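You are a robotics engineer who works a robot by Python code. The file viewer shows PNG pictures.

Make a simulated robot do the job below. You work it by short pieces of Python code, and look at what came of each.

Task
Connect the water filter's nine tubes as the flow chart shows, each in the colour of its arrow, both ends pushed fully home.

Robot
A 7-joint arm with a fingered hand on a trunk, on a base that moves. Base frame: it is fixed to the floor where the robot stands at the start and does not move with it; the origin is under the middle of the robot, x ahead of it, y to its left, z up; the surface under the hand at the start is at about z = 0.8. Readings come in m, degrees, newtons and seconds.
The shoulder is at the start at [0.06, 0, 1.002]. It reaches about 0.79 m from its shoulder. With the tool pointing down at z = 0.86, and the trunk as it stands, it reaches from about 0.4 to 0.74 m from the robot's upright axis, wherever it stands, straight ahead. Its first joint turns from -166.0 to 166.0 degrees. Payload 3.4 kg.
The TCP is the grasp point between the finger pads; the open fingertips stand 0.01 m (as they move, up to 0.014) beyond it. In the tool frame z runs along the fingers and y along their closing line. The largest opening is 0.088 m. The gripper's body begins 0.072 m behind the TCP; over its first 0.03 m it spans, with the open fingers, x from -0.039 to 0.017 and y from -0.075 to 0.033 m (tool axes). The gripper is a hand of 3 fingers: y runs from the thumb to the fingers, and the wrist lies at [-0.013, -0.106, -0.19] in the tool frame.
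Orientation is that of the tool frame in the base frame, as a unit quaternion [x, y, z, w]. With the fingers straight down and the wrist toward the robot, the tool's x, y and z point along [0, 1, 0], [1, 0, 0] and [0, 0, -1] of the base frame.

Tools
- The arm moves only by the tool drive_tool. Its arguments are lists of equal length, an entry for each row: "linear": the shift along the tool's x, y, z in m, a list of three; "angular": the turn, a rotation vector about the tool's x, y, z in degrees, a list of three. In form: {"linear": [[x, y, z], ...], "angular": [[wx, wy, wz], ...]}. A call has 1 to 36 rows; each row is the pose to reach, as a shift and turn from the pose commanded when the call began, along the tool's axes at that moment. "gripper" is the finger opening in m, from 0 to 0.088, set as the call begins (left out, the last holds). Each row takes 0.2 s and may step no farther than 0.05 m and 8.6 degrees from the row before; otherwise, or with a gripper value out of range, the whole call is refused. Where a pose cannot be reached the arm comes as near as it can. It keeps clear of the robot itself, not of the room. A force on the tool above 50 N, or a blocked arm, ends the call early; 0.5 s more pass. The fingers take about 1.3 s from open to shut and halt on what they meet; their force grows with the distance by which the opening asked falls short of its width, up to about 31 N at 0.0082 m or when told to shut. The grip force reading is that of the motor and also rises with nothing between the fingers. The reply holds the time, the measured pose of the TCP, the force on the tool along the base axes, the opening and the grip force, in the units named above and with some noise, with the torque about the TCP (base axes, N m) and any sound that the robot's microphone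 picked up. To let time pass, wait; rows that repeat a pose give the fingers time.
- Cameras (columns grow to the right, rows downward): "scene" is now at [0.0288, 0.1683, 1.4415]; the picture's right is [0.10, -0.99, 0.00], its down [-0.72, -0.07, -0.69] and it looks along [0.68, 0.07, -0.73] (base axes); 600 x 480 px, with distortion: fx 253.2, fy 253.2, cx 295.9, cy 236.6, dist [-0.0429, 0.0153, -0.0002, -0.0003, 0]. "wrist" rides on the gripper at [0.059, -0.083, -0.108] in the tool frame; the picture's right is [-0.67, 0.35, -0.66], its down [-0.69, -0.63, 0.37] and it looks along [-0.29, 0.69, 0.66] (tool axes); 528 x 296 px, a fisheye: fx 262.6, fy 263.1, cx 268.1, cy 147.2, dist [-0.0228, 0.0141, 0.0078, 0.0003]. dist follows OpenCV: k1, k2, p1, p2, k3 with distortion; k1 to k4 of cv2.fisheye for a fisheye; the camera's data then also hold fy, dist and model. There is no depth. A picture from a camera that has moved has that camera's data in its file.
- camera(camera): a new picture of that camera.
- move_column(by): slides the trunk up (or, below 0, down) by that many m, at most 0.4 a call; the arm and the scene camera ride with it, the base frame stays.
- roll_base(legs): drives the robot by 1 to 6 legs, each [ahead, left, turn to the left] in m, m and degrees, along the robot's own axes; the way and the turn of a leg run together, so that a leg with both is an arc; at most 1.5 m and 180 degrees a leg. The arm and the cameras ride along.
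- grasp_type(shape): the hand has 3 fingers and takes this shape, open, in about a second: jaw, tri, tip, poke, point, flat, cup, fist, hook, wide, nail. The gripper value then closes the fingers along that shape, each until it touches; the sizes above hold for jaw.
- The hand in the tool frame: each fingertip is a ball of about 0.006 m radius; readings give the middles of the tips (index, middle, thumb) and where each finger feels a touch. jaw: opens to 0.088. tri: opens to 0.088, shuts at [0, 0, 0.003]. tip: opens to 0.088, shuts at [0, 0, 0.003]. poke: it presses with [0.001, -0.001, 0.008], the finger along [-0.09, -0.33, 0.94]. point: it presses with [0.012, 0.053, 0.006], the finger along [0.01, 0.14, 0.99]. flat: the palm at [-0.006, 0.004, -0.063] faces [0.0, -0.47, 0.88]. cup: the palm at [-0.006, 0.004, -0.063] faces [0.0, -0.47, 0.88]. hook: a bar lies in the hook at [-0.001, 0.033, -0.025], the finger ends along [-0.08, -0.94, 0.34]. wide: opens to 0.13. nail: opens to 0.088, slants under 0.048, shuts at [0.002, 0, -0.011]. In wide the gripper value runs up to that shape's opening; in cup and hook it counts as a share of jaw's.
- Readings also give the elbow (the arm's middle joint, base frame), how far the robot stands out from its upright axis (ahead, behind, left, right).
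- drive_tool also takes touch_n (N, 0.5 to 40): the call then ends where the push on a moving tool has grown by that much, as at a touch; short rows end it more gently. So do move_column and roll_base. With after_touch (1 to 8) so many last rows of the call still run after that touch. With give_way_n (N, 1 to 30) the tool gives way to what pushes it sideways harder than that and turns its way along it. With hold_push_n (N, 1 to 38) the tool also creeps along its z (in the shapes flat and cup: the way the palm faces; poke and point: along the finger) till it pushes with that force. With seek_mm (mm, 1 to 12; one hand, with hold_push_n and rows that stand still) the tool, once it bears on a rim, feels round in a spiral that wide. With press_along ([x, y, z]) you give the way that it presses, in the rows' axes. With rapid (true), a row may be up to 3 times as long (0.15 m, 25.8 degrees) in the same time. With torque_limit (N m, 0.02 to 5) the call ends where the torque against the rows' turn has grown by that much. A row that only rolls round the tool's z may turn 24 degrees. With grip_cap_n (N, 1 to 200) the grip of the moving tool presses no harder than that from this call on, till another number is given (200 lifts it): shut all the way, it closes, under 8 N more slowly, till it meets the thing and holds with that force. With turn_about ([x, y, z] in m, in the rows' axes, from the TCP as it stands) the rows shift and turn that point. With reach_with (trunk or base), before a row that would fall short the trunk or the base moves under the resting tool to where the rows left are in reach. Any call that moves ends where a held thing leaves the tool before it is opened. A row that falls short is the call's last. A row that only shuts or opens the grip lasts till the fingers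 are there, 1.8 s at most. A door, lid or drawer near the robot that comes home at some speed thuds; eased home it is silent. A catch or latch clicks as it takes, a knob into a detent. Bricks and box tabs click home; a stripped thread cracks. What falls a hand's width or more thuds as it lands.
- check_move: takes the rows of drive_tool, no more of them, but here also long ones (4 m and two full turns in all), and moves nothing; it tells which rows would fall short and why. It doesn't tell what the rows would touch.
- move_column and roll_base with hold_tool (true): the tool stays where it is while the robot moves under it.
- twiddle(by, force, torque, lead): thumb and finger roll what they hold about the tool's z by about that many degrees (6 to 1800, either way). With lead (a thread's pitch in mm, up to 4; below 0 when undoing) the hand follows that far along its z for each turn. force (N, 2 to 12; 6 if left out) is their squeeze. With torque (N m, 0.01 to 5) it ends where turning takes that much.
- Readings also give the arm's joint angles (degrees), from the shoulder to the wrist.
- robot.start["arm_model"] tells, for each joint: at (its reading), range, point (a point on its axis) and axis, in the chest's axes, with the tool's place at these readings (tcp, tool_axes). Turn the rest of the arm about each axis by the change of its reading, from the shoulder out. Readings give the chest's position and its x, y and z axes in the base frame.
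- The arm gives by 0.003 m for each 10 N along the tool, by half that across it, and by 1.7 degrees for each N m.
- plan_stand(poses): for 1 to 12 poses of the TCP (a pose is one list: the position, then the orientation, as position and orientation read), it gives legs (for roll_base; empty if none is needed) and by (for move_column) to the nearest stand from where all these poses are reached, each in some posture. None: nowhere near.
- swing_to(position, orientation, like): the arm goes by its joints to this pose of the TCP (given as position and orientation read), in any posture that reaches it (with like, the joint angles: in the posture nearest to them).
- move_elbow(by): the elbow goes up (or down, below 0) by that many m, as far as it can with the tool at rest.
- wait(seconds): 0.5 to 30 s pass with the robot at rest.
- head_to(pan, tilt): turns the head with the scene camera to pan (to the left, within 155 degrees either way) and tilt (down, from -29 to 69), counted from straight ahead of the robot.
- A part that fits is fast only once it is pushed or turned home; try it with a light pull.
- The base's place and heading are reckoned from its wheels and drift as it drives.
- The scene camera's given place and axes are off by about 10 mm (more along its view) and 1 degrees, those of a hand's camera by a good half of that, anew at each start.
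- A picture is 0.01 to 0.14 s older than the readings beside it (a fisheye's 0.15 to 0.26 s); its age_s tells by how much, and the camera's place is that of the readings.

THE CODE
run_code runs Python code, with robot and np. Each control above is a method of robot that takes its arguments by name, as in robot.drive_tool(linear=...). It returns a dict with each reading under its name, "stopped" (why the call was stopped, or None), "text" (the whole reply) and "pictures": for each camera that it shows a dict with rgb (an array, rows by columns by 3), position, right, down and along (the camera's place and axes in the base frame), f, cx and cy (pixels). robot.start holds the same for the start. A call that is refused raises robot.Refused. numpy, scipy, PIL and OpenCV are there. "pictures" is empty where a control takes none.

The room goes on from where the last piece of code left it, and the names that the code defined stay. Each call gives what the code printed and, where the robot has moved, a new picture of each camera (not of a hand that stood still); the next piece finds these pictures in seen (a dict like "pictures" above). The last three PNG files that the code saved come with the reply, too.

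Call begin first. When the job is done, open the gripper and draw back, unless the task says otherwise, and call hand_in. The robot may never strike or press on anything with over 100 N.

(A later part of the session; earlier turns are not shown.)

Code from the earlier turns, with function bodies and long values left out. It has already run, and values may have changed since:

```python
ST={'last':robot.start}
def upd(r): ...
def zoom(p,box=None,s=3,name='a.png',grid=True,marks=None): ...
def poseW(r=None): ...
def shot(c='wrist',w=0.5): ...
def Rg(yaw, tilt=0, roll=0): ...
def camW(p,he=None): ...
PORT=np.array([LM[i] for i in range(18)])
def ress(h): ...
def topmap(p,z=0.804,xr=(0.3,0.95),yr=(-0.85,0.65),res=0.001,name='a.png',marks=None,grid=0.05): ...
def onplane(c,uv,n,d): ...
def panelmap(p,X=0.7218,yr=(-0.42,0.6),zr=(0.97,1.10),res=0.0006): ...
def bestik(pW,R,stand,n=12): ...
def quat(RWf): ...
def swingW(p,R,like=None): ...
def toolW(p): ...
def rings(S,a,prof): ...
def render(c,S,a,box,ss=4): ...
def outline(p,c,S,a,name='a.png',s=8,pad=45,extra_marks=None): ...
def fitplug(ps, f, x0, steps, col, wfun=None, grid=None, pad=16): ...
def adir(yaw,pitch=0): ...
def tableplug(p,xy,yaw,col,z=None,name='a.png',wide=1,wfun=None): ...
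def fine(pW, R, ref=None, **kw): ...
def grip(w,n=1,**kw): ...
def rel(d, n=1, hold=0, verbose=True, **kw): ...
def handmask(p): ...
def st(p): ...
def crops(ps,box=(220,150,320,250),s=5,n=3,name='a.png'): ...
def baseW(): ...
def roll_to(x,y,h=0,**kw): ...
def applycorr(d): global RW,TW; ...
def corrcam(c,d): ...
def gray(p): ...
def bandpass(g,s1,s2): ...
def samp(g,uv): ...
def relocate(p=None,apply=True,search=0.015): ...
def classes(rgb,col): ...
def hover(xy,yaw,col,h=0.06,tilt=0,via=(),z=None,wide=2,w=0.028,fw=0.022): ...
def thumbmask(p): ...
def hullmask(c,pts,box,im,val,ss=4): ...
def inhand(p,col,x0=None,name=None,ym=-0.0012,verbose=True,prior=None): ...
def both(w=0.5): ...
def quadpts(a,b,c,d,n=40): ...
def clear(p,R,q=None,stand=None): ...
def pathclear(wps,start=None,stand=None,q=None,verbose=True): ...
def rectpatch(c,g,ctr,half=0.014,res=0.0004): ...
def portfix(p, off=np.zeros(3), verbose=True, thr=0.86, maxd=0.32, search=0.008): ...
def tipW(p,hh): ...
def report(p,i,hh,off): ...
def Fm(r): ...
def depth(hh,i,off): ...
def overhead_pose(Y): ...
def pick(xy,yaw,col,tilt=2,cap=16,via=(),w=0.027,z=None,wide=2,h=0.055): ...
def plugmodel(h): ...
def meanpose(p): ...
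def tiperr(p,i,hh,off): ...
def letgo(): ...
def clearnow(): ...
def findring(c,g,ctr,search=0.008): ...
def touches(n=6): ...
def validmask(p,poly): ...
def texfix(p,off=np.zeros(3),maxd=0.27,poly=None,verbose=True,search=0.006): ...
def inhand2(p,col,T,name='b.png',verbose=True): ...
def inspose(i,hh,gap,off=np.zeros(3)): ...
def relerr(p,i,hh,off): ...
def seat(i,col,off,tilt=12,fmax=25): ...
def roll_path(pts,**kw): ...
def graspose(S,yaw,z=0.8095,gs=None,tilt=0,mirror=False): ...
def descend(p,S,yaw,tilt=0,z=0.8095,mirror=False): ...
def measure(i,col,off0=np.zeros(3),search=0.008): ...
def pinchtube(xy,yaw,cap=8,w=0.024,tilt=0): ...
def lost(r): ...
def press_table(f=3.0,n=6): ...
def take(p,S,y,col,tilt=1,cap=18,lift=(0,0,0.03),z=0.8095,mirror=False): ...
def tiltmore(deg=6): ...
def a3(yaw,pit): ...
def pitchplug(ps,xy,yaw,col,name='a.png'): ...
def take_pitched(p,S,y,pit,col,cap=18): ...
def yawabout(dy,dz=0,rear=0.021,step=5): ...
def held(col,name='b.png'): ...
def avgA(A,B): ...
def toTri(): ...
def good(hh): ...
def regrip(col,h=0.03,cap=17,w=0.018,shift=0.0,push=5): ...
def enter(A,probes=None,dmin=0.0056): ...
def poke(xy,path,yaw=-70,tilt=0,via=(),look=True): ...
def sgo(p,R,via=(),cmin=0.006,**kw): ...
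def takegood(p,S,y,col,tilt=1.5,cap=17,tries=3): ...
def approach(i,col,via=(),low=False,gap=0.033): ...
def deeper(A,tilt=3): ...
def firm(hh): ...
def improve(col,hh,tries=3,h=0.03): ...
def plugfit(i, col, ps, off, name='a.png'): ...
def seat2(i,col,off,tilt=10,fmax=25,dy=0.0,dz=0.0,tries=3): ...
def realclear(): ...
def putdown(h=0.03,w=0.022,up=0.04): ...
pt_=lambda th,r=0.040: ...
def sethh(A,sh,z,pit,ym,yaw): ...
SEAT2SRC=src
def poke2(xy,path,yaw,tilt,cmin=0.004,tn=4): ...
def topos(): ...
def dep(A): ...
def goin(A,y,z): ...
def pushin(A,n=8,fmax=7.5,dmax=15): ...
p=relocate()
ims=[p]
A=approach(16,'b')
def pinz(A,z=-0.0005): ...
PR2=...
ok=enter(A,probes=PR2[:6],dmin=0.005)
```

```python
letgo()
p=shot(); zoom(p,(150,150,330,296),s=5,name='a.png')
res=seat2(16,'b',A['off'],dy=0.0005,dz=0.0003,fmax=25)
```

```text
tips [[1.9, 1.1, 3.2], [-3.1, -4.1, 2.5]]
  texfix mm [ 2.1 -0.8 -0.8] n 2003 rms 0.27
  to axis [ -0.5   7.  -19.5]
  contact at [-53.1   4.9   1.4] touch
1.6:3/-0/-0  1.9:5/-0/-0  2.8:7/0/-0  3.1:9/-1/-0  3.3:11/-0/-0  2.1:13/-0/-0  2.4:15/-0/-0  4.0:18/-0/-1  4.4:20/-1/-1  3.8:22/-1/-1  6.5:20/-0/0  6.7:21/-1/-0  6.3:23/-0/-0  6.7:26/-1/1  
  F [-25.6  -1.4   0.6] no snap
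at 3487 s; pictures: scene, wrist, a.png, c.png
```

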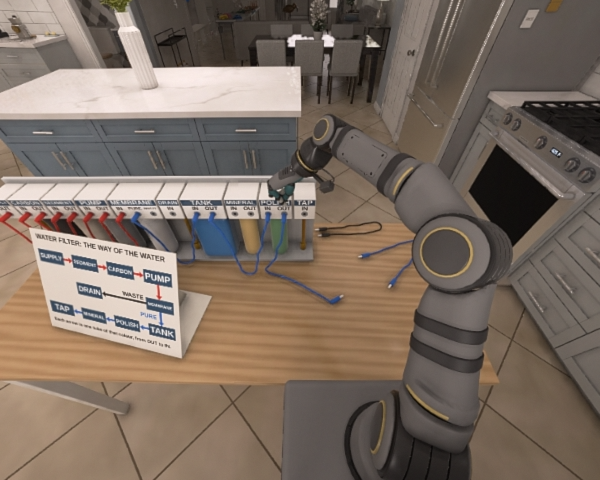

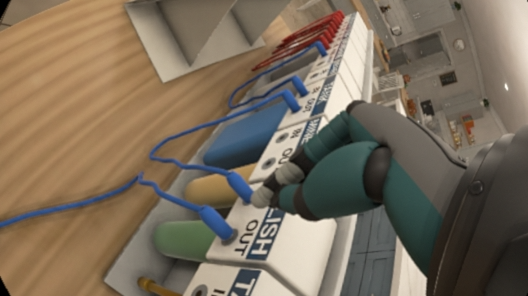

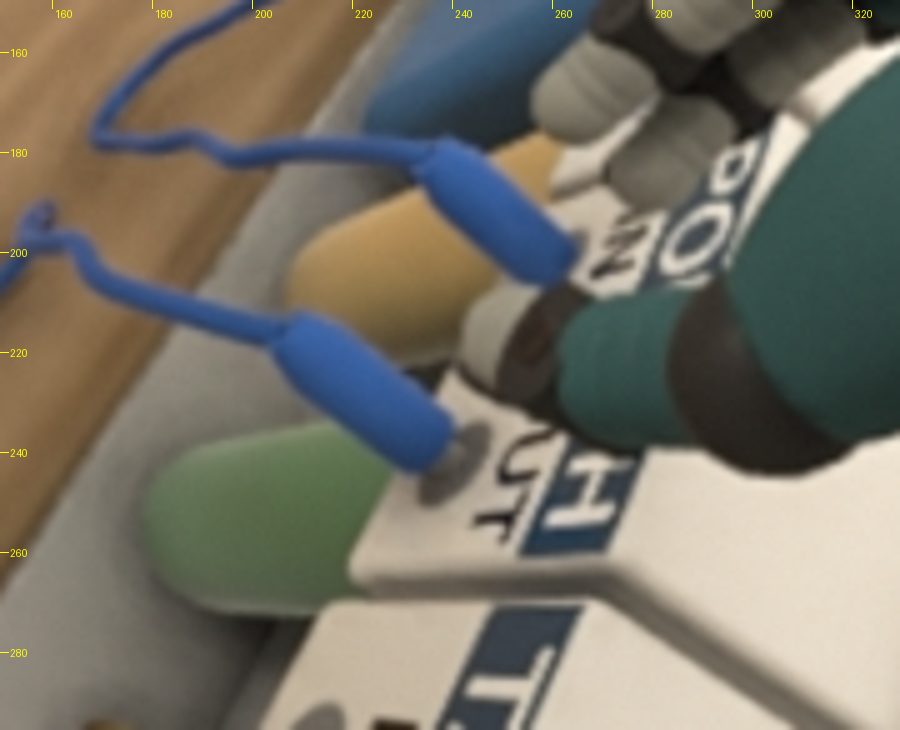

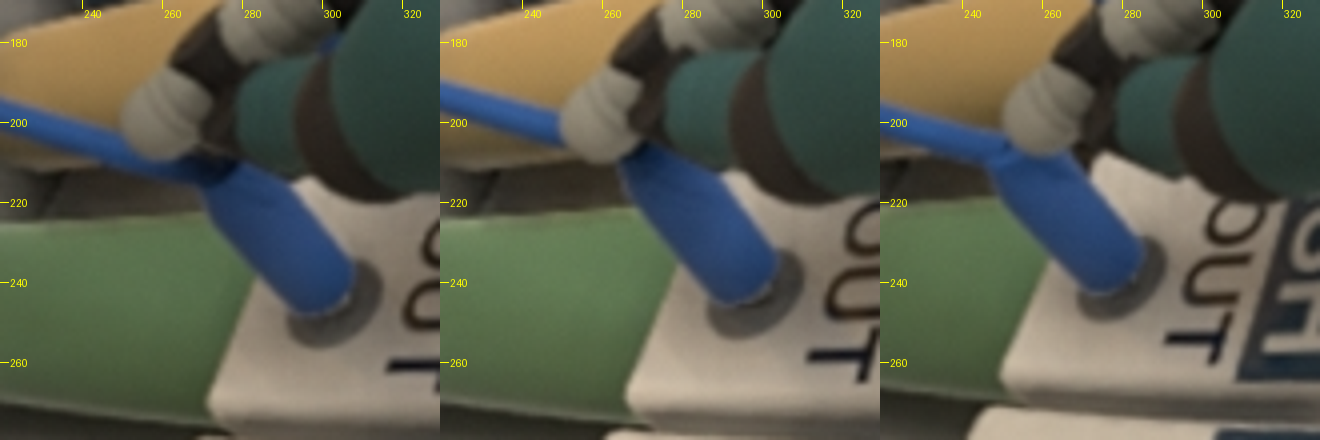

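```python
src=SEAT2SRC
old=src[src.index("    upd(robot.drive_tool(linear=[[0,0,0]]*2,angular=[[0,0,0]]*2,gripper=0.01"):src.index("    sgo(tgt+[-0.003,0,0.018]")]
new='''    for kk in range(4):
        upd(robot.drive_tool(linear=[[0,0,0]]*3,angular=[[0,0,0]]*3,gripper=0.012,grip_cap_n=5))
        r=upd(robot.drive_tool(linear=[[0,0,0]]*4,angular=[[0,0,0]]*4,gripper=0.0,grip_cap_n=5 if kk<2 else 3))
        ft=np.array([upd(robot.drive_tool(linear=[[0,0,0]],angular=[[0,0,0]]))['fingertips'] for k in range(5)]).mean(0); mid=(ft[0]+ft[2])/2
        print('  tips',(ft[[0,2]]*1000).round(1).tolist())
        if abs(ft[0,0]-ft[2,0])<0.0036: break
'''
src=src.replace(old,new); SEAT2SRC=src; exec(src)
res=seat2(16,'b',A['off'],dy=0.0,dz=0.0003,fmax=26)
```

```text
tips [[2.0, 1.9, 3.0], [0.3, -5.7, 3.0]]
  texfix mm [ 0.2 -1.8  1.4] n 1905 rms 0.32
  to axis [  3.1   3.1 -17.2]
  contact at [-43.8   5.    2.3] touch
1.6:3/-0/0  1.5:4/-1/0  1.5:7/0/1  2.5:9/1/-0  2.0:10/0/0  2.5:13/0/0  2.6:13/1/0  6.2:10/0/-0 ['heard: snap'] 7.4:10/-0/0  7.2:13/0/-0  7.5:16/0/0  7.5:18/-0/-0  7.5:19/-1/-0  7.7:22/-0/-0  8.0:24/-1/0  8.0:26/-0/-0  8.1:29/-0/-0  
  F [-28.8  -0.   -0.1] SNAP
at 3524 s; pictures: scene, wrist, c.png
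```

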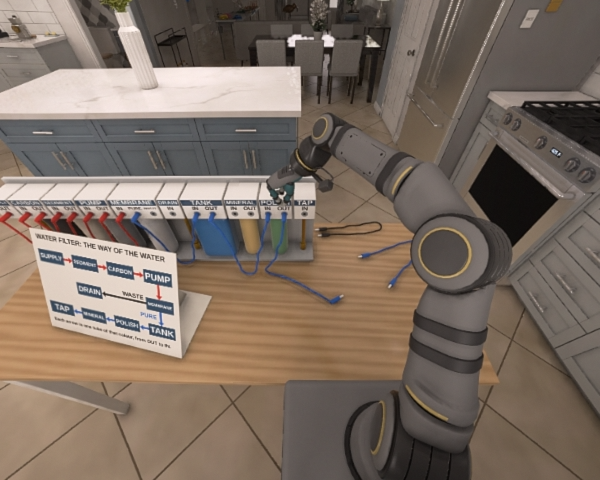

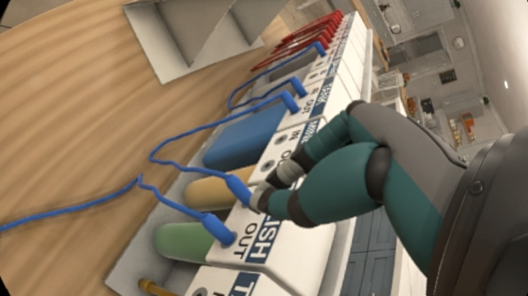

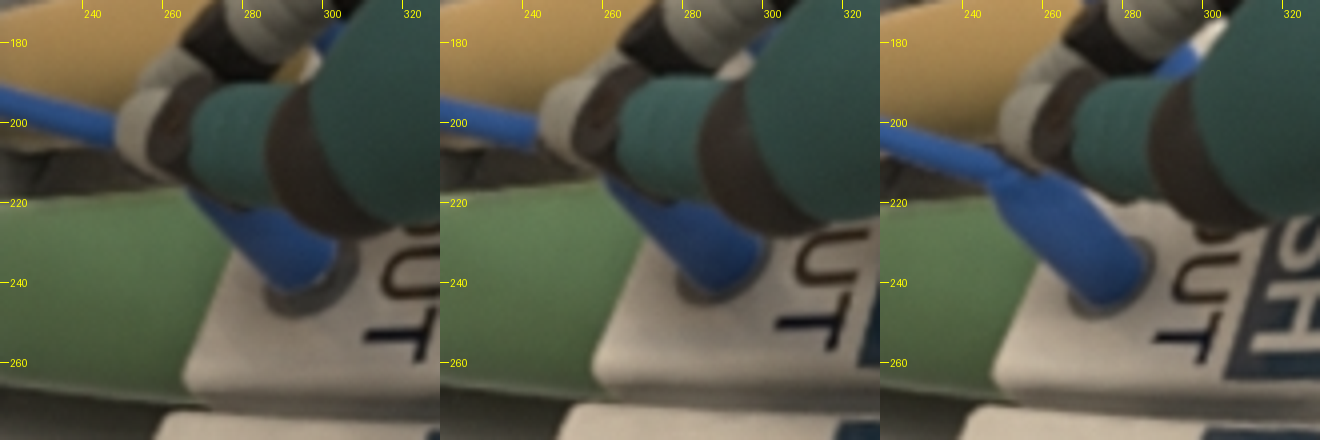

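```python
toTri()
sgo(np.array([0.62,-0.38,1.10]),Rg(-10,0),hold=1,verbose=False)
r=roll_to(0.06,-0.53,0,touch_n=8); p=relocate(); realclear()
sgo(np.array([0.555,-0.465,0.89]),Rg(-50,0),hold=1,verbose=False); realclear()
p=shot(); topmap(p,z=0.804,xr=(0.46,0.68),yr=(-0.54,-0.30),res=0.0003,name='a.png',grid=0.02)
```

```text
base [ 0.0575 -0.5292  0.2452] stopped None [] w 0.0229
relocate [ 0.0007  0.0002 -0.0663] scores [0.95 0.86 0.96 0.97 0.98 0.96 0.91 0.92 0.9  0.88 0.87 0.85]
base [ 0.0575 -0.5287  0.1789]
  q [ 42.  23.  54.  86.  18.  69. -78.] {'chart': (0.335, 'finger'), 'filter': (0.17, 'finger'), 'table': (0.305, 'thumb')}
  q [ 39.  32.  42. 115.  22.  14. -67.] {'chart': (0.392, 'finger'), 'filter': (0.151, 'finger'), 'table': (0.096, 'thumb')}
at 3535 s; pictures: scene, wrist, a.png
```

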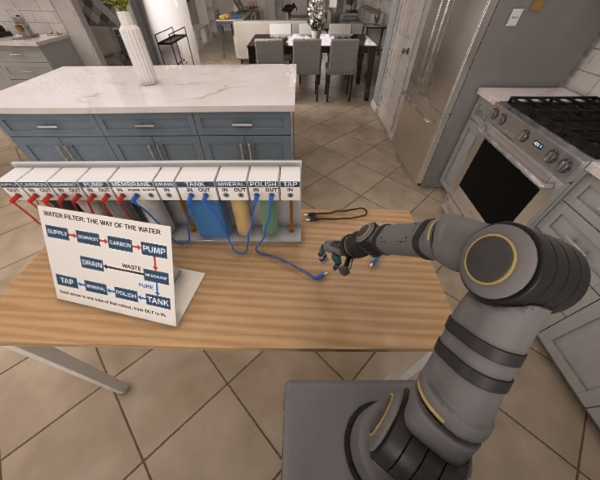

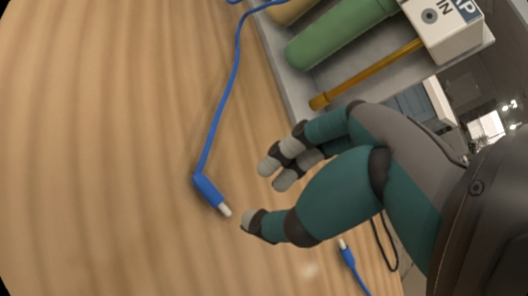

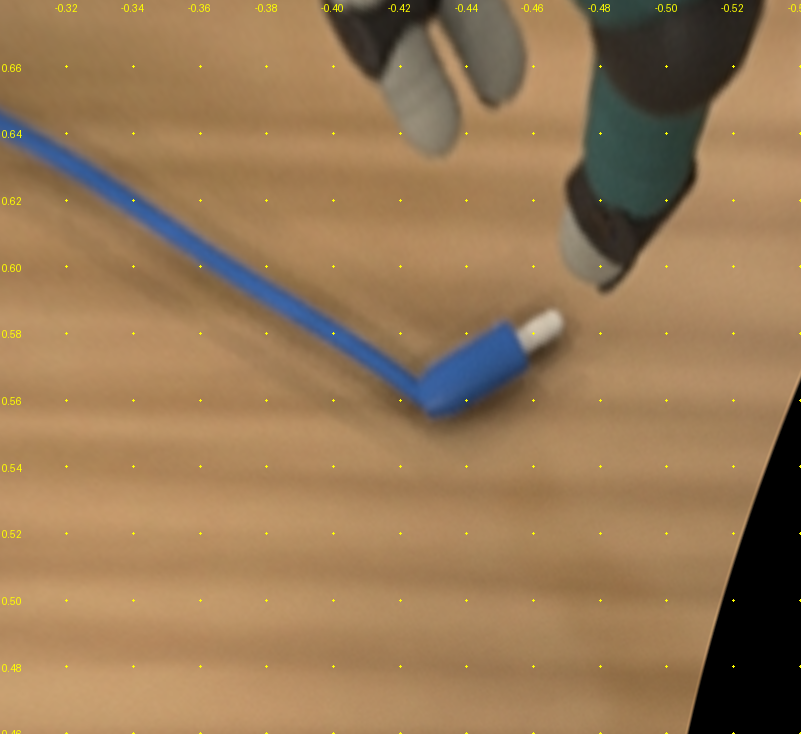

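```python
p0_=p
p,S,y=hover((0.576,-0.455),-59,'b',h=0.045,tilt=1.5,w=0.023); realclear()
S3,y3,pit=pitchplug([p,p0_],S[:2],y,'b',name='c.png')
if pit>-8:
    hh=take(p,S,y,'b',tilt=1.5,cap=17)
    hh=improve('b',hh); realclear()
```

```text
t=3535.7 p=[ 0.7234 -0.2045  0.8525] F=[0.8, 0.3, 0.5] w=0.0220 ff=0.1 q=[28.6, 37.8, 32.8, 112.0, 23.4, 3.7, -61.2] stopped=None err mm [ 0.8 -1.8 -2. ] deg 0.4 ["joints allow a turn about the tool's z of: [40.0, -160.0]"]
plug [ 0.5755 -0.4538  0.8063] yaw -58.2 loss 225.6
  q [ 29.  38.  33. 112.  23.   4. -61.] {'chart': (0.393, 'camera'), 'filter': (0.132, 'finger'), 'table': (0.058, 'thumb')}
[ 0.5751 -0.4538  0.8063] [-54.8547  -6.1977] 388.56353759765625
{'chart': (0.377, 'camera'), 'filter': (0.118, 'finger'), 'table': (0.015, 'thumb')}
  lateral err [0.8 1.9] h 0.0135
t=3539.5 W=[ 0.5683 -0.4455  0.8106] F=[-0.2  0.1  1.1] w=0.0226 ff=0.1 ['touch: [[0.0106, 0.0178, 0.0101], -, -]', "stopped in row 6: the force on the tool changed by as much as was asked; the commanded pose now lies on the row's line, as far along as the tool got"]
  on table z 0.8104 Fz 3.0 [[0.0116, 0.0179, 0.0091], None, [0.0028, -0.021, 0.0101]]
  t=3546.5 w=0.0067 ff=16.9 ti
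  in hand: shoulder -11.9 z 3.2 pitch 1.7 kink 64 | touch y -1.2 z 2.9 yaw -0.1 pitch -1.8 tip [-27.9  -1.2   3.3] loss 10
  GRIP DOUBTFUL
  on table z 0.8108 Fz 3.4 [None, None, [0.0026, -0.0178, 0.0101]]
  closed w 0.0089 [[0.0069, 0.0101, 0.0033], [-0.0082, 0.0092, 0.0018], [0.0, -0.0114, 0.0017]]
  t=3558.7 w=0.0080 ff=17.8 ti
  in hand: shoulder -13.0 z 3.6 pitch -4.0 kink 71 | touch y -0.6 z 2.5 yaw 4.5 pitch 2.6 tip [-28.9  -2.9   1.6] loss 12
  grip good
  q [ 26.  38.  33. 114.  22.   0. -59.] {'chart': (0.375, 'camera'), 'filter': (0.128, 'finger'), 'table': (0.046, 'thumb')}
at 3559 s; pictures: scene, wrist, a.png, c.png, b.png
```

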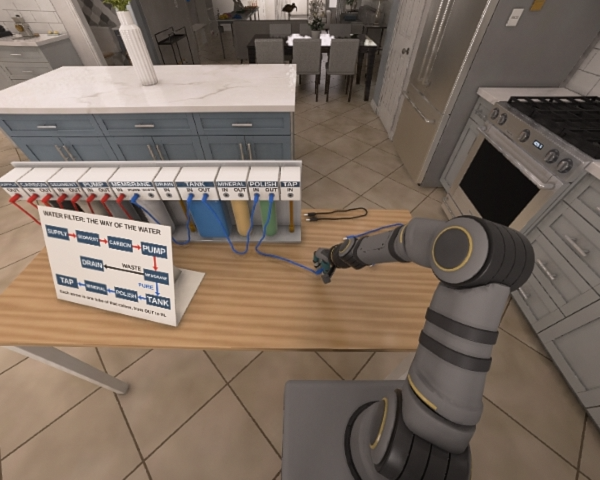

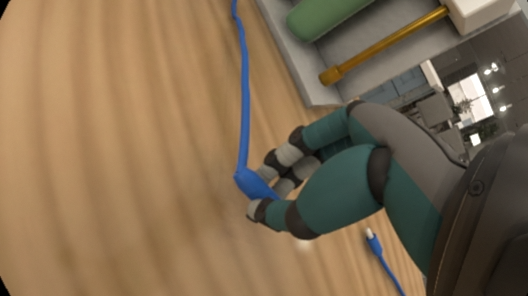

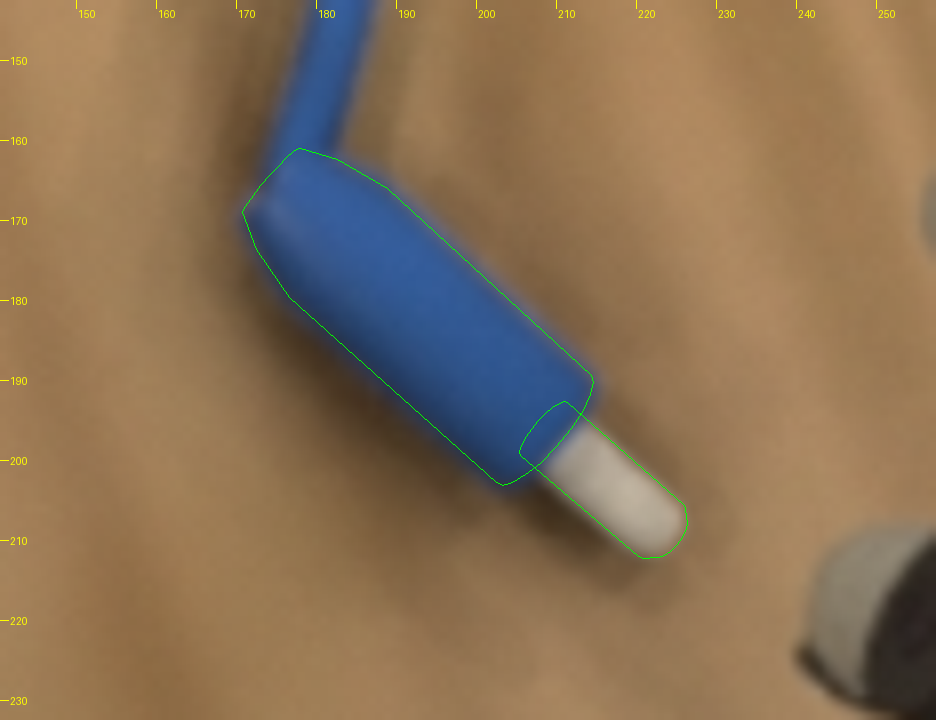

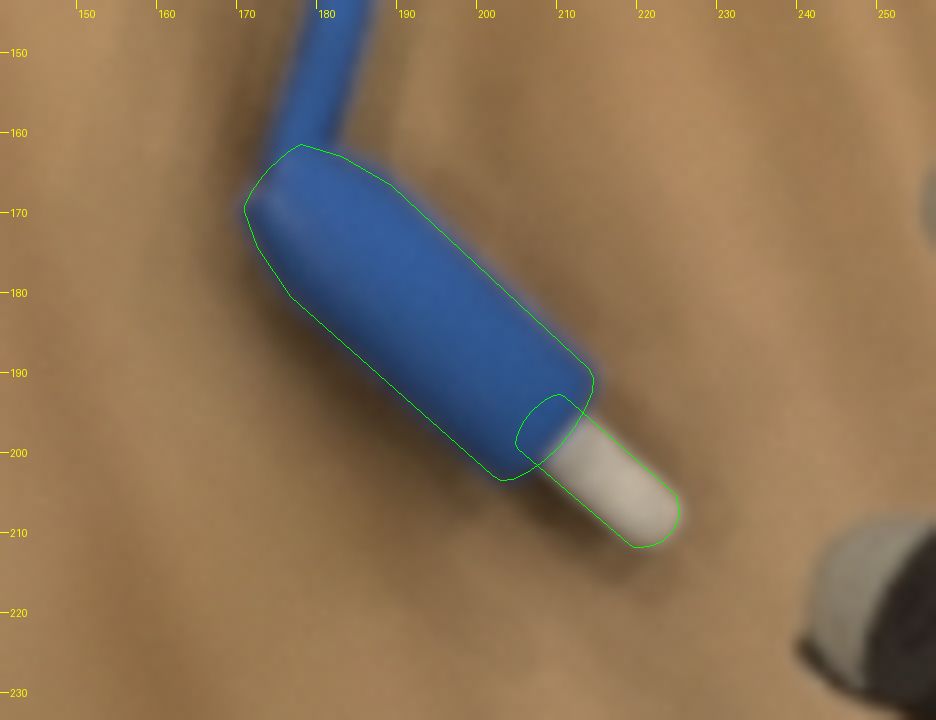

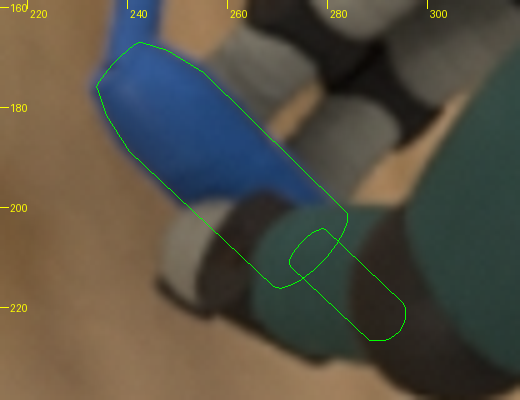

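```python
via=[(np.array([0.57,-0.43,0.90]),Rg(-55,1.5)),(np.array([0.57,-0.39,1.0]),Rg(-25,0))]
sgo(np.array([0.565,-0.35,1.075]),Rg(0,0),via=via,step=0.012,astep=5,hold=1,verbose=False); realclear()
hh0=held('b')
r=roll_to(0.06,-0.34,0,touch_n=8); realclear(); print(poseW()[0])
r=roll_to(0.15,-0.345,0,hold_tool=True); realclear(); p=relocate()
hh1=held('b')
A=approach(13,'b')
print(A['off'],A['hh'],ST['last']['width'])
```

```text
q [ 21.  34.  46.  74.  12.  69. -76.] {'chart': (0.257, 'finger'), 'filter': (0.144, 'finger'), 'table': (0.278, 'thumb')}
  t=3566.1 w=0.0080 ff=16.8 ti
  in hand: shoulder -14.0 z 3.2 pitch 0.9 kink -101 | touch y -0.8 z 2.6 yaw 0.2 pitch 1.6 tip [-30.   -0.9   3.2] loss 55
base [ 0.0594 -0.3437  0.2278] stopped None ['touch: [[0.0076, 0.0061, 0.0029], [-0.0082, 0.0053, 0.0038], [0.0003, -0.0078, 0.0022]]'] w 0.008
  q [ 21.  34.  46.  74.  12.  69. -76.] {'chart': (0.078, 'finger'), 'filter': (0.142, 'finger'), 'table': (0.279, 'thumb')}
[ 0.5653 -0.163   1.0733]
base [ 0.1481 -0.3449 -0.001 ] stopped None ['touch: [[0.0077, 0.006, 0.0021], [-0.0086, 0.0055, 0.0036], [0.0, -0.0079, 0.0021]]'] w 0.0081
  q [ 37.  12.  55. 101.  29.  63. -85.] {'chart': (0.077, 'finger'), 'filter': (0.145, 'finger'), 'table': (0.278, 'thumb')}
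relocate [ 0.0009 -0.0008 -0.1524] scores [0.78 0.16 0.01 0.89 0.97 0.95 0.9  0.93 0.92 0.92 0.89 0.93]
base [ 0.148  -0.346  -0.1534]
  t=3574.9 w=0.0076 ff=16.9 ti
  in hand: shoulder -13.0 z 3.0 pitch 0.2 kink -106 | touch y -1.6 z 2.7 yaw 5.7 pitch -1.6 tip [-28.9  -4.5   2.6] loss 31
clear {'chart': (np.float64(0.082), 'finger', [0.58, -0.16, 1.08]), 'filter': (np.float64(0.043), 'palm', [0.66, -0.14, 1.03]), 'table': (np.float64(0.232), 'thumb', [0.66, -0.14, 1.03])} ik err 0.000 margin 43 [ 18.  40.  46.  76.   9.  62. -76.]
  texfix mm [ 2.6 -0.1 -0.4] n 2398 rms 0.29
  in hand: shoulder -12.7 z 3.1 pitch 2.2 kink -107 | touch y -1.3 z 2.7 yaw -0.6 pitch 0.7 tip [-28.6  -1.    3.5] loss 331
[ 0.0026 -0.0001 -0.0004] {'S': array([-0.0127, -0.0011,  0.0031]), 'a': array([-0.9995,  0.0103,  0.0289]), 'x': array([  -0.0127,    0.0031,    2.2097, -106.526 ]), 'loss': np.float64(330.71368408203125)} 0.0079
at 3580 s; pictures: scene, wrist, b.png, a.png
```

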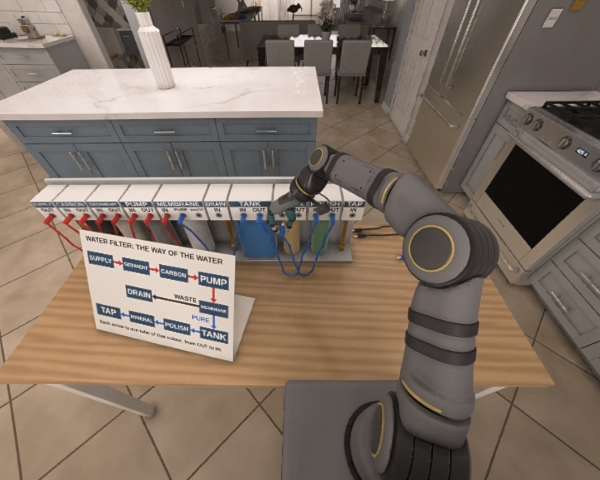

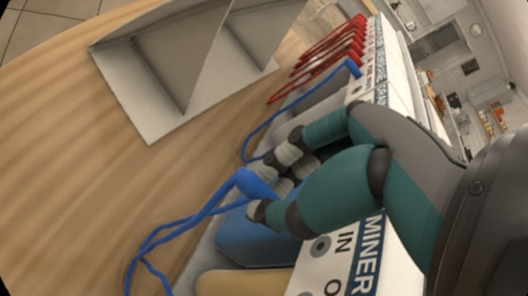

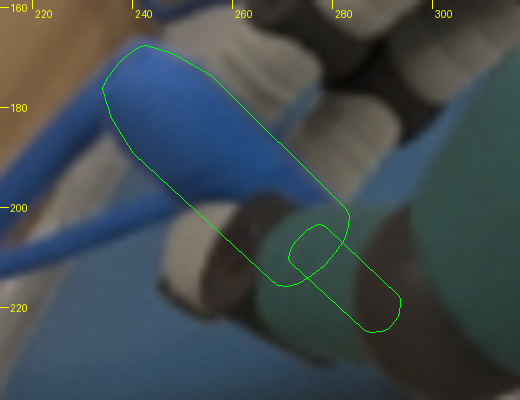

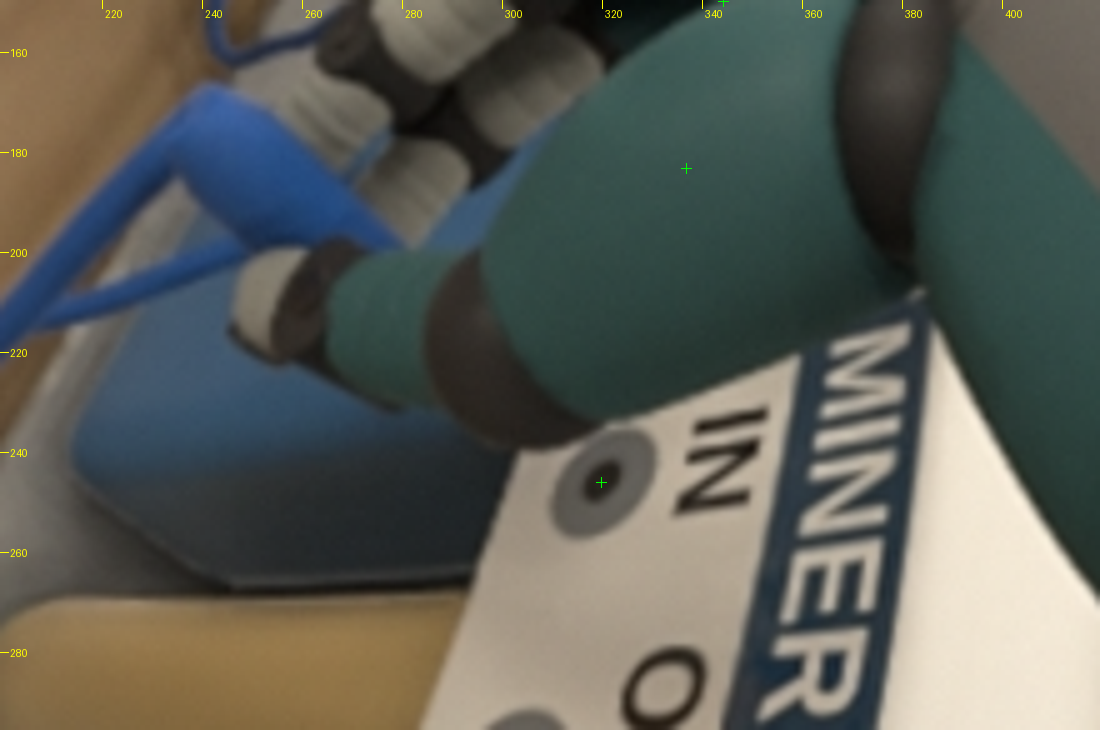

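```python
sethh(A,-13,2.8,0.5,-1.3,1.5)
PR2=[np.array(x)/1000 for x in ([-0.9,0.7],[-2.6,1.2],[-0.5,2.7],[-0.8,-1.3],[1.2,0.9],[-2.8,-0.8],[1.3,-1.2],[1.5,3],[-2.5,3.2])]
ok=enter(A,probes=PR2[:6],dmin=0.005); print(ok)
```

```text
[-28.989   -2.0591   3.053 ]
  at gap [[-7.1, 2.0, -2.2], [-7.0, 2.1, -2.2]]
  probe [-0.9  0.7] tip-port [ 5.3  1.5 -0.2] [-0.3 -0.6 -0.1] touch w 0.0078
    5.6 [-2.  -1.6 -0.3] ;    5.7 [-2.8 -1.   0.5] ;    6.9 [-4.7 -0.5  0. ] ;
  final tip-port [ 7.1  1.6 -0.4] w 0.0071
  probe [-2.6  1.2] tip-port [ 5.7  0.5 -0.3] [0.1 0.9 0.2] touch w 0.0072
    5.9 [-1.7  1.2 -0.2] ;    7.2 [-3.4  1.7 -0.3] ;    8.7 [-5.   1.8 -0.3] ;    11.1 [-3.6  1.7 -1.1] ;    12.4 [-5.2 -0.4 -0.5] ;    12.8 [-7.2 -0.7 -1.3] ;
  final tip-port [13.1  0.5  1.3] w 0.0077
True
at 3599 s; pictures: scene, wrist, b.png, c.png
```

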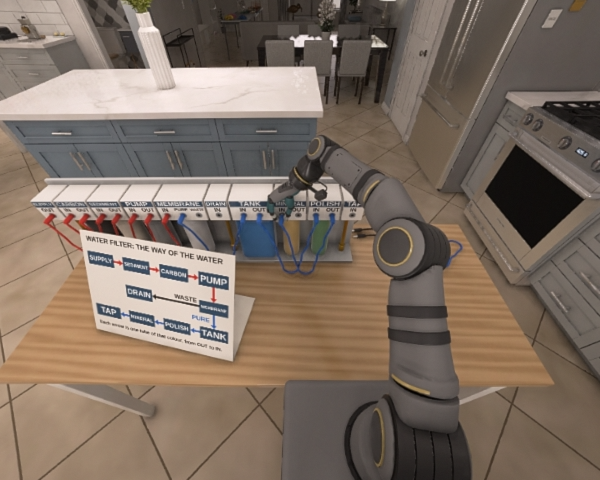

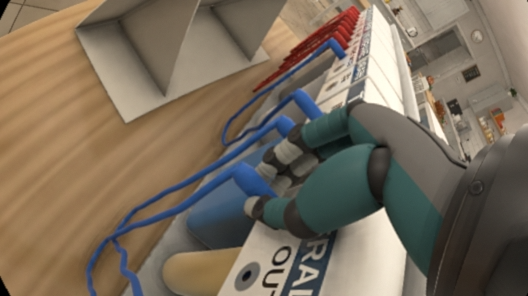

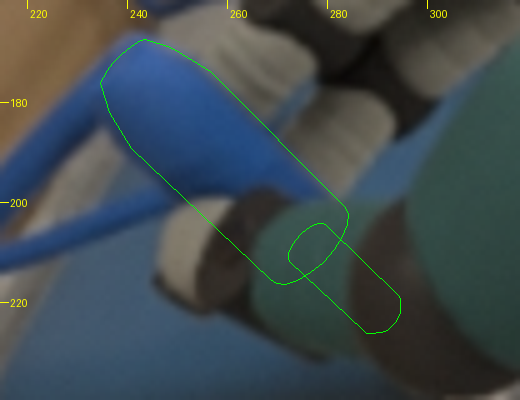

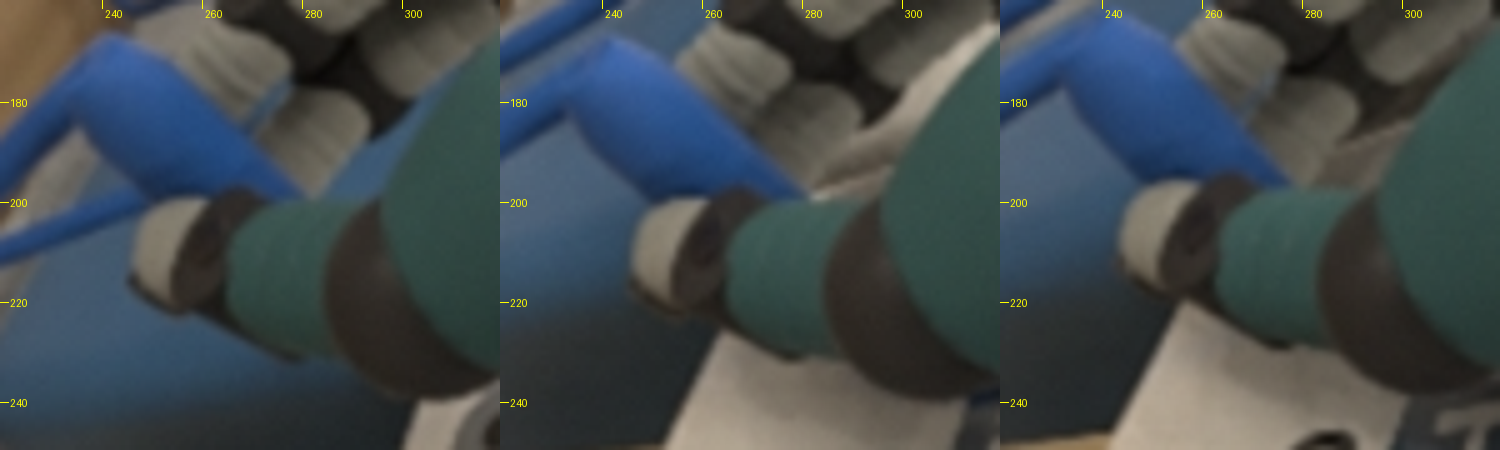

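```python
letgo()
p=shot(); zoom(p,(150,150,330,296),s=5,name='a.png')
res=seat2(13,'b',A['off'],dy=0.0,dz=0.0003,fmax=25)
```

```text
tips [[1.3, 3.2, 2.7], [0.3, -5.0, 2.1]]
  texfix mm [ 2.4 -0.8 -0. ] n 1885 rms 0.24
  to axis [  0.6   2.7 -19.6]
  contact at [-47.9   4.3  -0.5] touch
1.5:3/0/-0  1.4:4/-0/0  2.6:6/-0/0  4.0:8/0/0  4.4:9/0/-0  4.3:10/0/-0  4.8:12/-0/0  4.8:12/-0/0  5.2:13/-0/-0  5.2:14/0/0  8.2:10/0/-0 ['heard: snap'] 9.4:11/-0/-1  9.5:12/-1/-0  9.8:15/-2/0  9.9:18/-0/-0  11.2:20/-0/1  11.5:24/-1/-0  11.7:26/-1/0  
  F [-25.5  -0.7   0.4] SNAP
at 3636 s; pictures: scene, wrist, a.png, c.png
```

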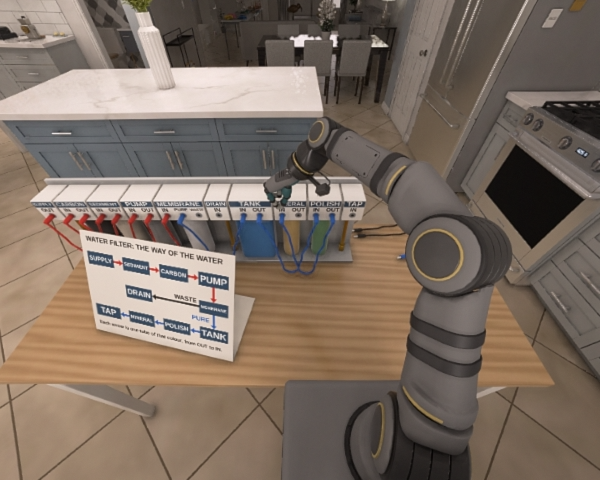

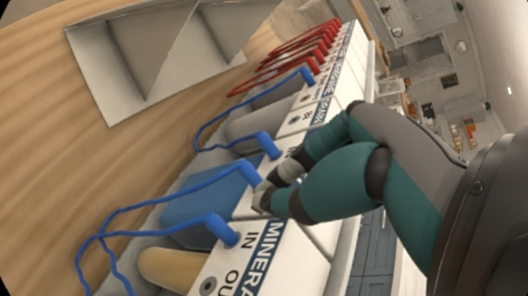

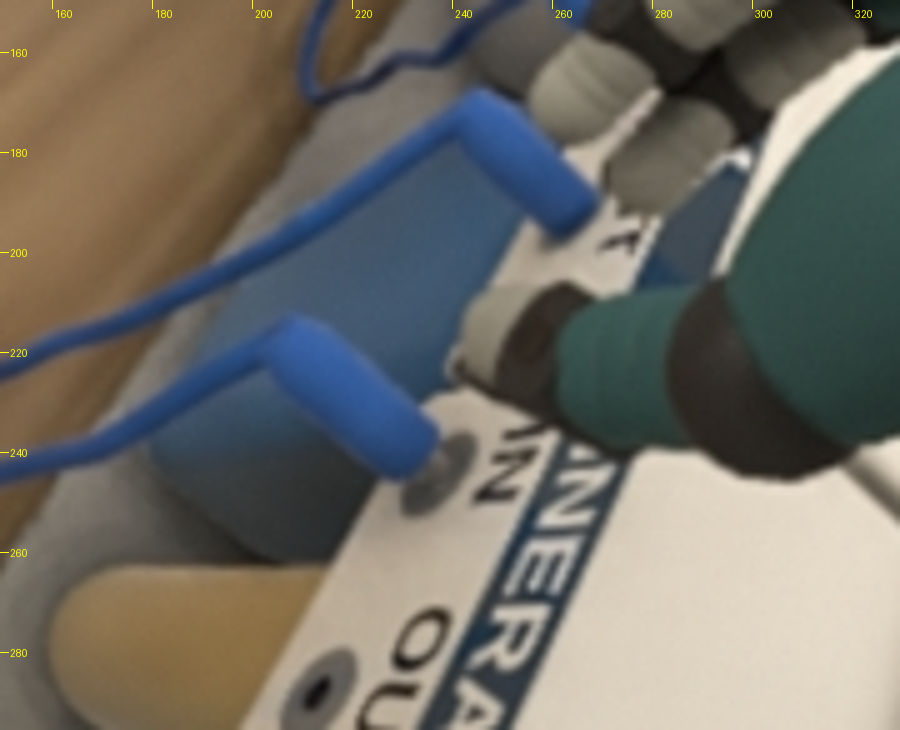

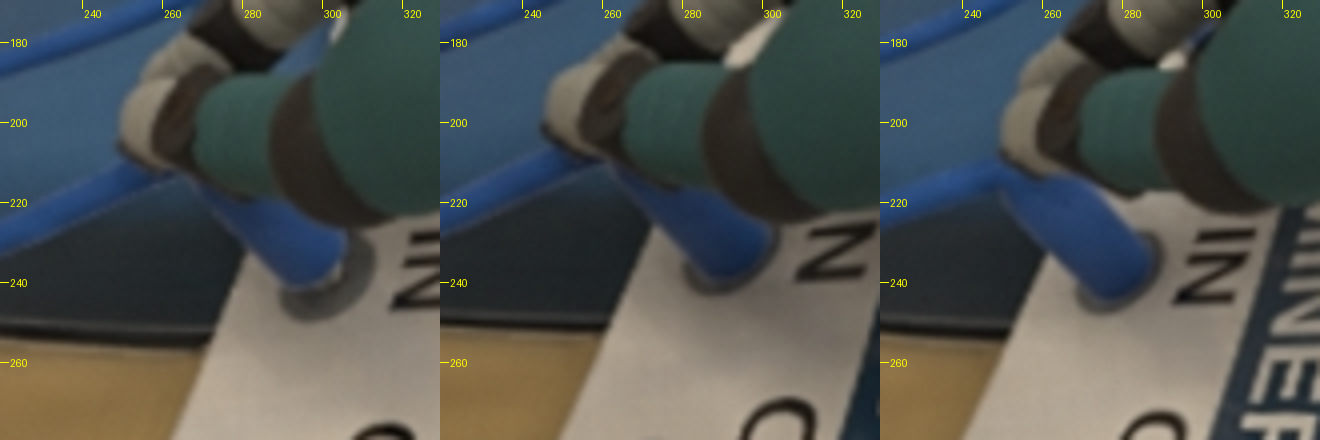

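```python
toTri()
sgo(np.array([0.63,-0.25,1.13]),Rg(0,0),hold=1,verbose=False)
r=roll_to(0.085,-0.36,0,touch_n=8)
r=roll_to(0.08,-0.72,0,touch_n=8); upd(robot.head_to(pan=10,tilt=48)); p=relocate(); realclear(); print(poseW()[0])
sgo(np.array([0.67,-0.68,0.94]),Rg(-50,0),hold=1,verbose=False); realclear()
p=shot(); topmap(p,z=0.804,xr=(0.55,0.85),yr=(-0.82,-0.50),res=0.0004,name='a.png',grid=0.02)
```

```text
base [ 0.084  -0.3602 -0.0119] stopped None [] w 0.0224
base [ 0.0759 -0.7231  0.1318] stopped None [] w 0.0224
relocate [ 0.0049  0.003  -0.1379] scores [0.96 0.86 0.94 0.96 0.96 0.95 0.84 0.9  0.88 0.83 0.82 0.73]
base [ 0.0789 -0.7198 -0.0061]
  q [ 33.  26.  46.  73.  18.  82. -83.] {'chart': (0.538, 'finger'), 'filter': (0.264, 'finger'), 'table': (0.337, 'thumb')}
[ 0.564  -0.6241  1.1317]
  q [ 26.  39.  28.  87.  17.  32. -59.] {'chart': (0.616, 'finger'), 'filter': (0.268, 'finger'), 'table': (0.143, 'thumb')}
at 3656 s; pictures: scene, wrist, a.png
```

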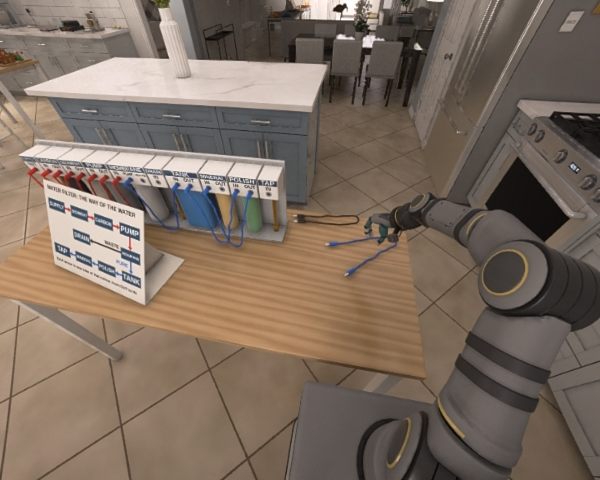

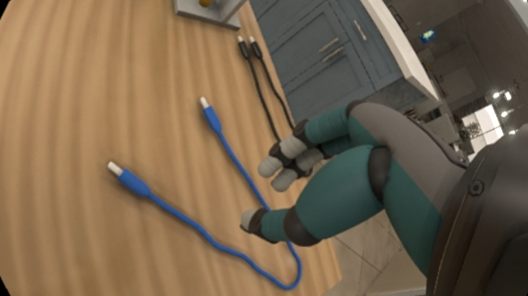

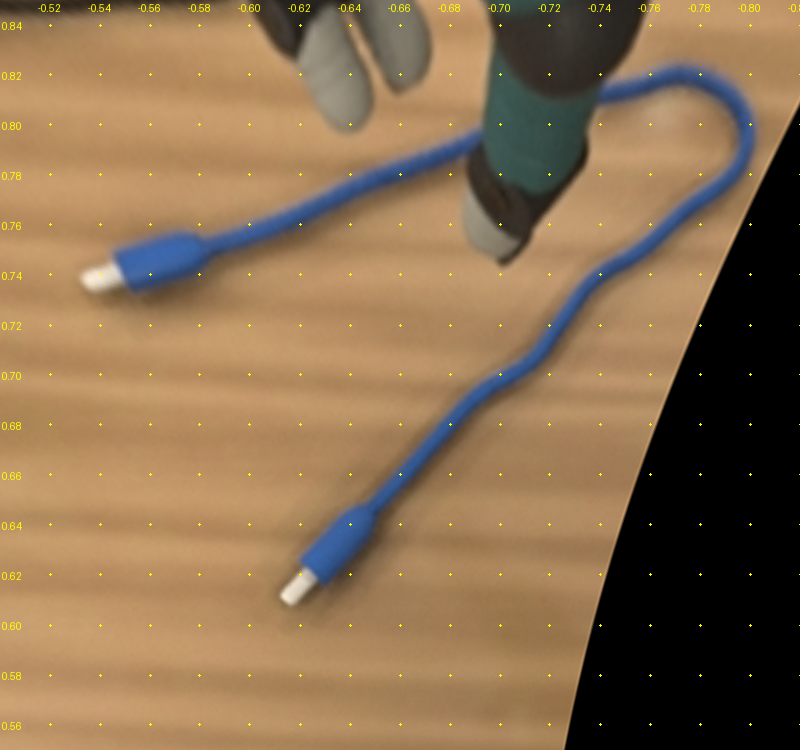

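```python
pa=poke2((0.6505,-0.674),[(0.675,-0.646),(0.695,-0.617)],yaw=-60,tilt=0,cmin=0.008)
```

```text
clear {'chart': (np.float64(0.554), 'camera', [0.69, -0.62, 0.81]), 'filter': (np.float64(0.202), 'finger', [0.69, -0.62, 0.81]), 'table': (np.float64(0.014), 'thumb', [0.69, -0.62, 0.81])} ik err 0.000 margin 47 [  8.  56.  18.  82.  21.  12. -52.]
t=3662.4 W=[ 0.6513 -0.6756  0.8084] F=[-0.3 -0.2 -0.2] w=0.0000 ff=0.0 ['touch: [[0.0037, 0.0041, 0.009], -, -]', "stopped in row 6: the force on the tool changed by as much as was asked; the commanded pose now lies on the row's line, as far along as the tool got"]
at 3671 s; pictures: scene, wrist, b.png, a.png
```

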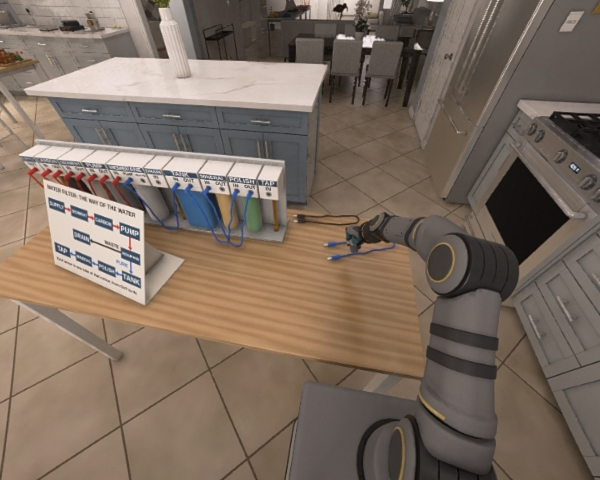

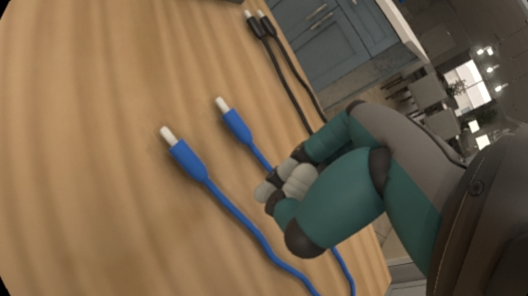

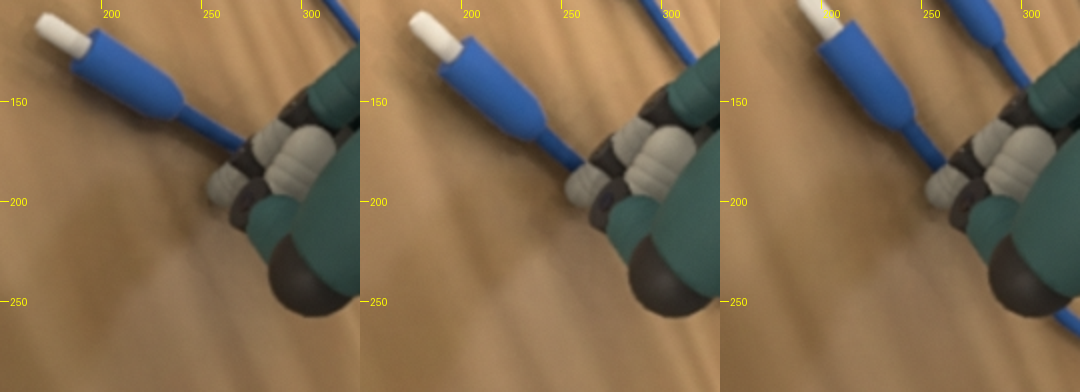

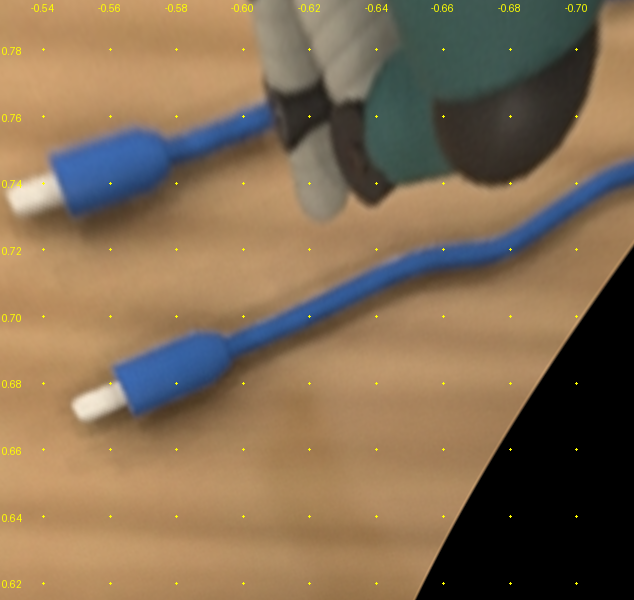

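```python
pa=poke2((0.716,-0.612),[(0.65,-0.635),(0.595,-0.675)],yaw=-60,tilt=0,cmin=0.008)
sgo(np.array([0.70,-0.66,0.92]),Rg(-55,0),hold=1,verbose=False); realclear()
p=shot(); topmap(p,z=0.804,xr=(0.52,0.85),yr=(-0.82,-0.50),res=0.0004,name='a.png',grid=0.02)
```

```text
clear {'chart': (np.float64(0.542), 'camera', [0.71, -0.61, 0.86]), 'filter': (np.float64(0.197), 'finger', [0.72, -0.61, 0.81]), 'table': (np.float64(0.014), 'thumb', [0.59, -0.68, 0.81])} ik err 0.000 margin 35 [ 36.  47.  36. 112.  15.  -1. -61.]
t=3675.9 W=[ 0.7172 -0.6162  0.8093] F=[-0.  -1.1  0.4] w=0.0000 ff=0.0 ['touch: [[0.0041, 0.004, 0.0097], -, -]', "stopped in row 6: the force on the tool changed by as much as was asked; the commanded pose now lies on the row's line, as far along as the tool got"]
  q [ 19.  44.  26.  81.  10.  28. -47.] {'chart': (0.588, 'camera'), 'filter': (0.249, 'finger'), 'table': (0.126, 'thumb')}
at 3693 s; pictures: scene, wrist, b.png, a.png
```

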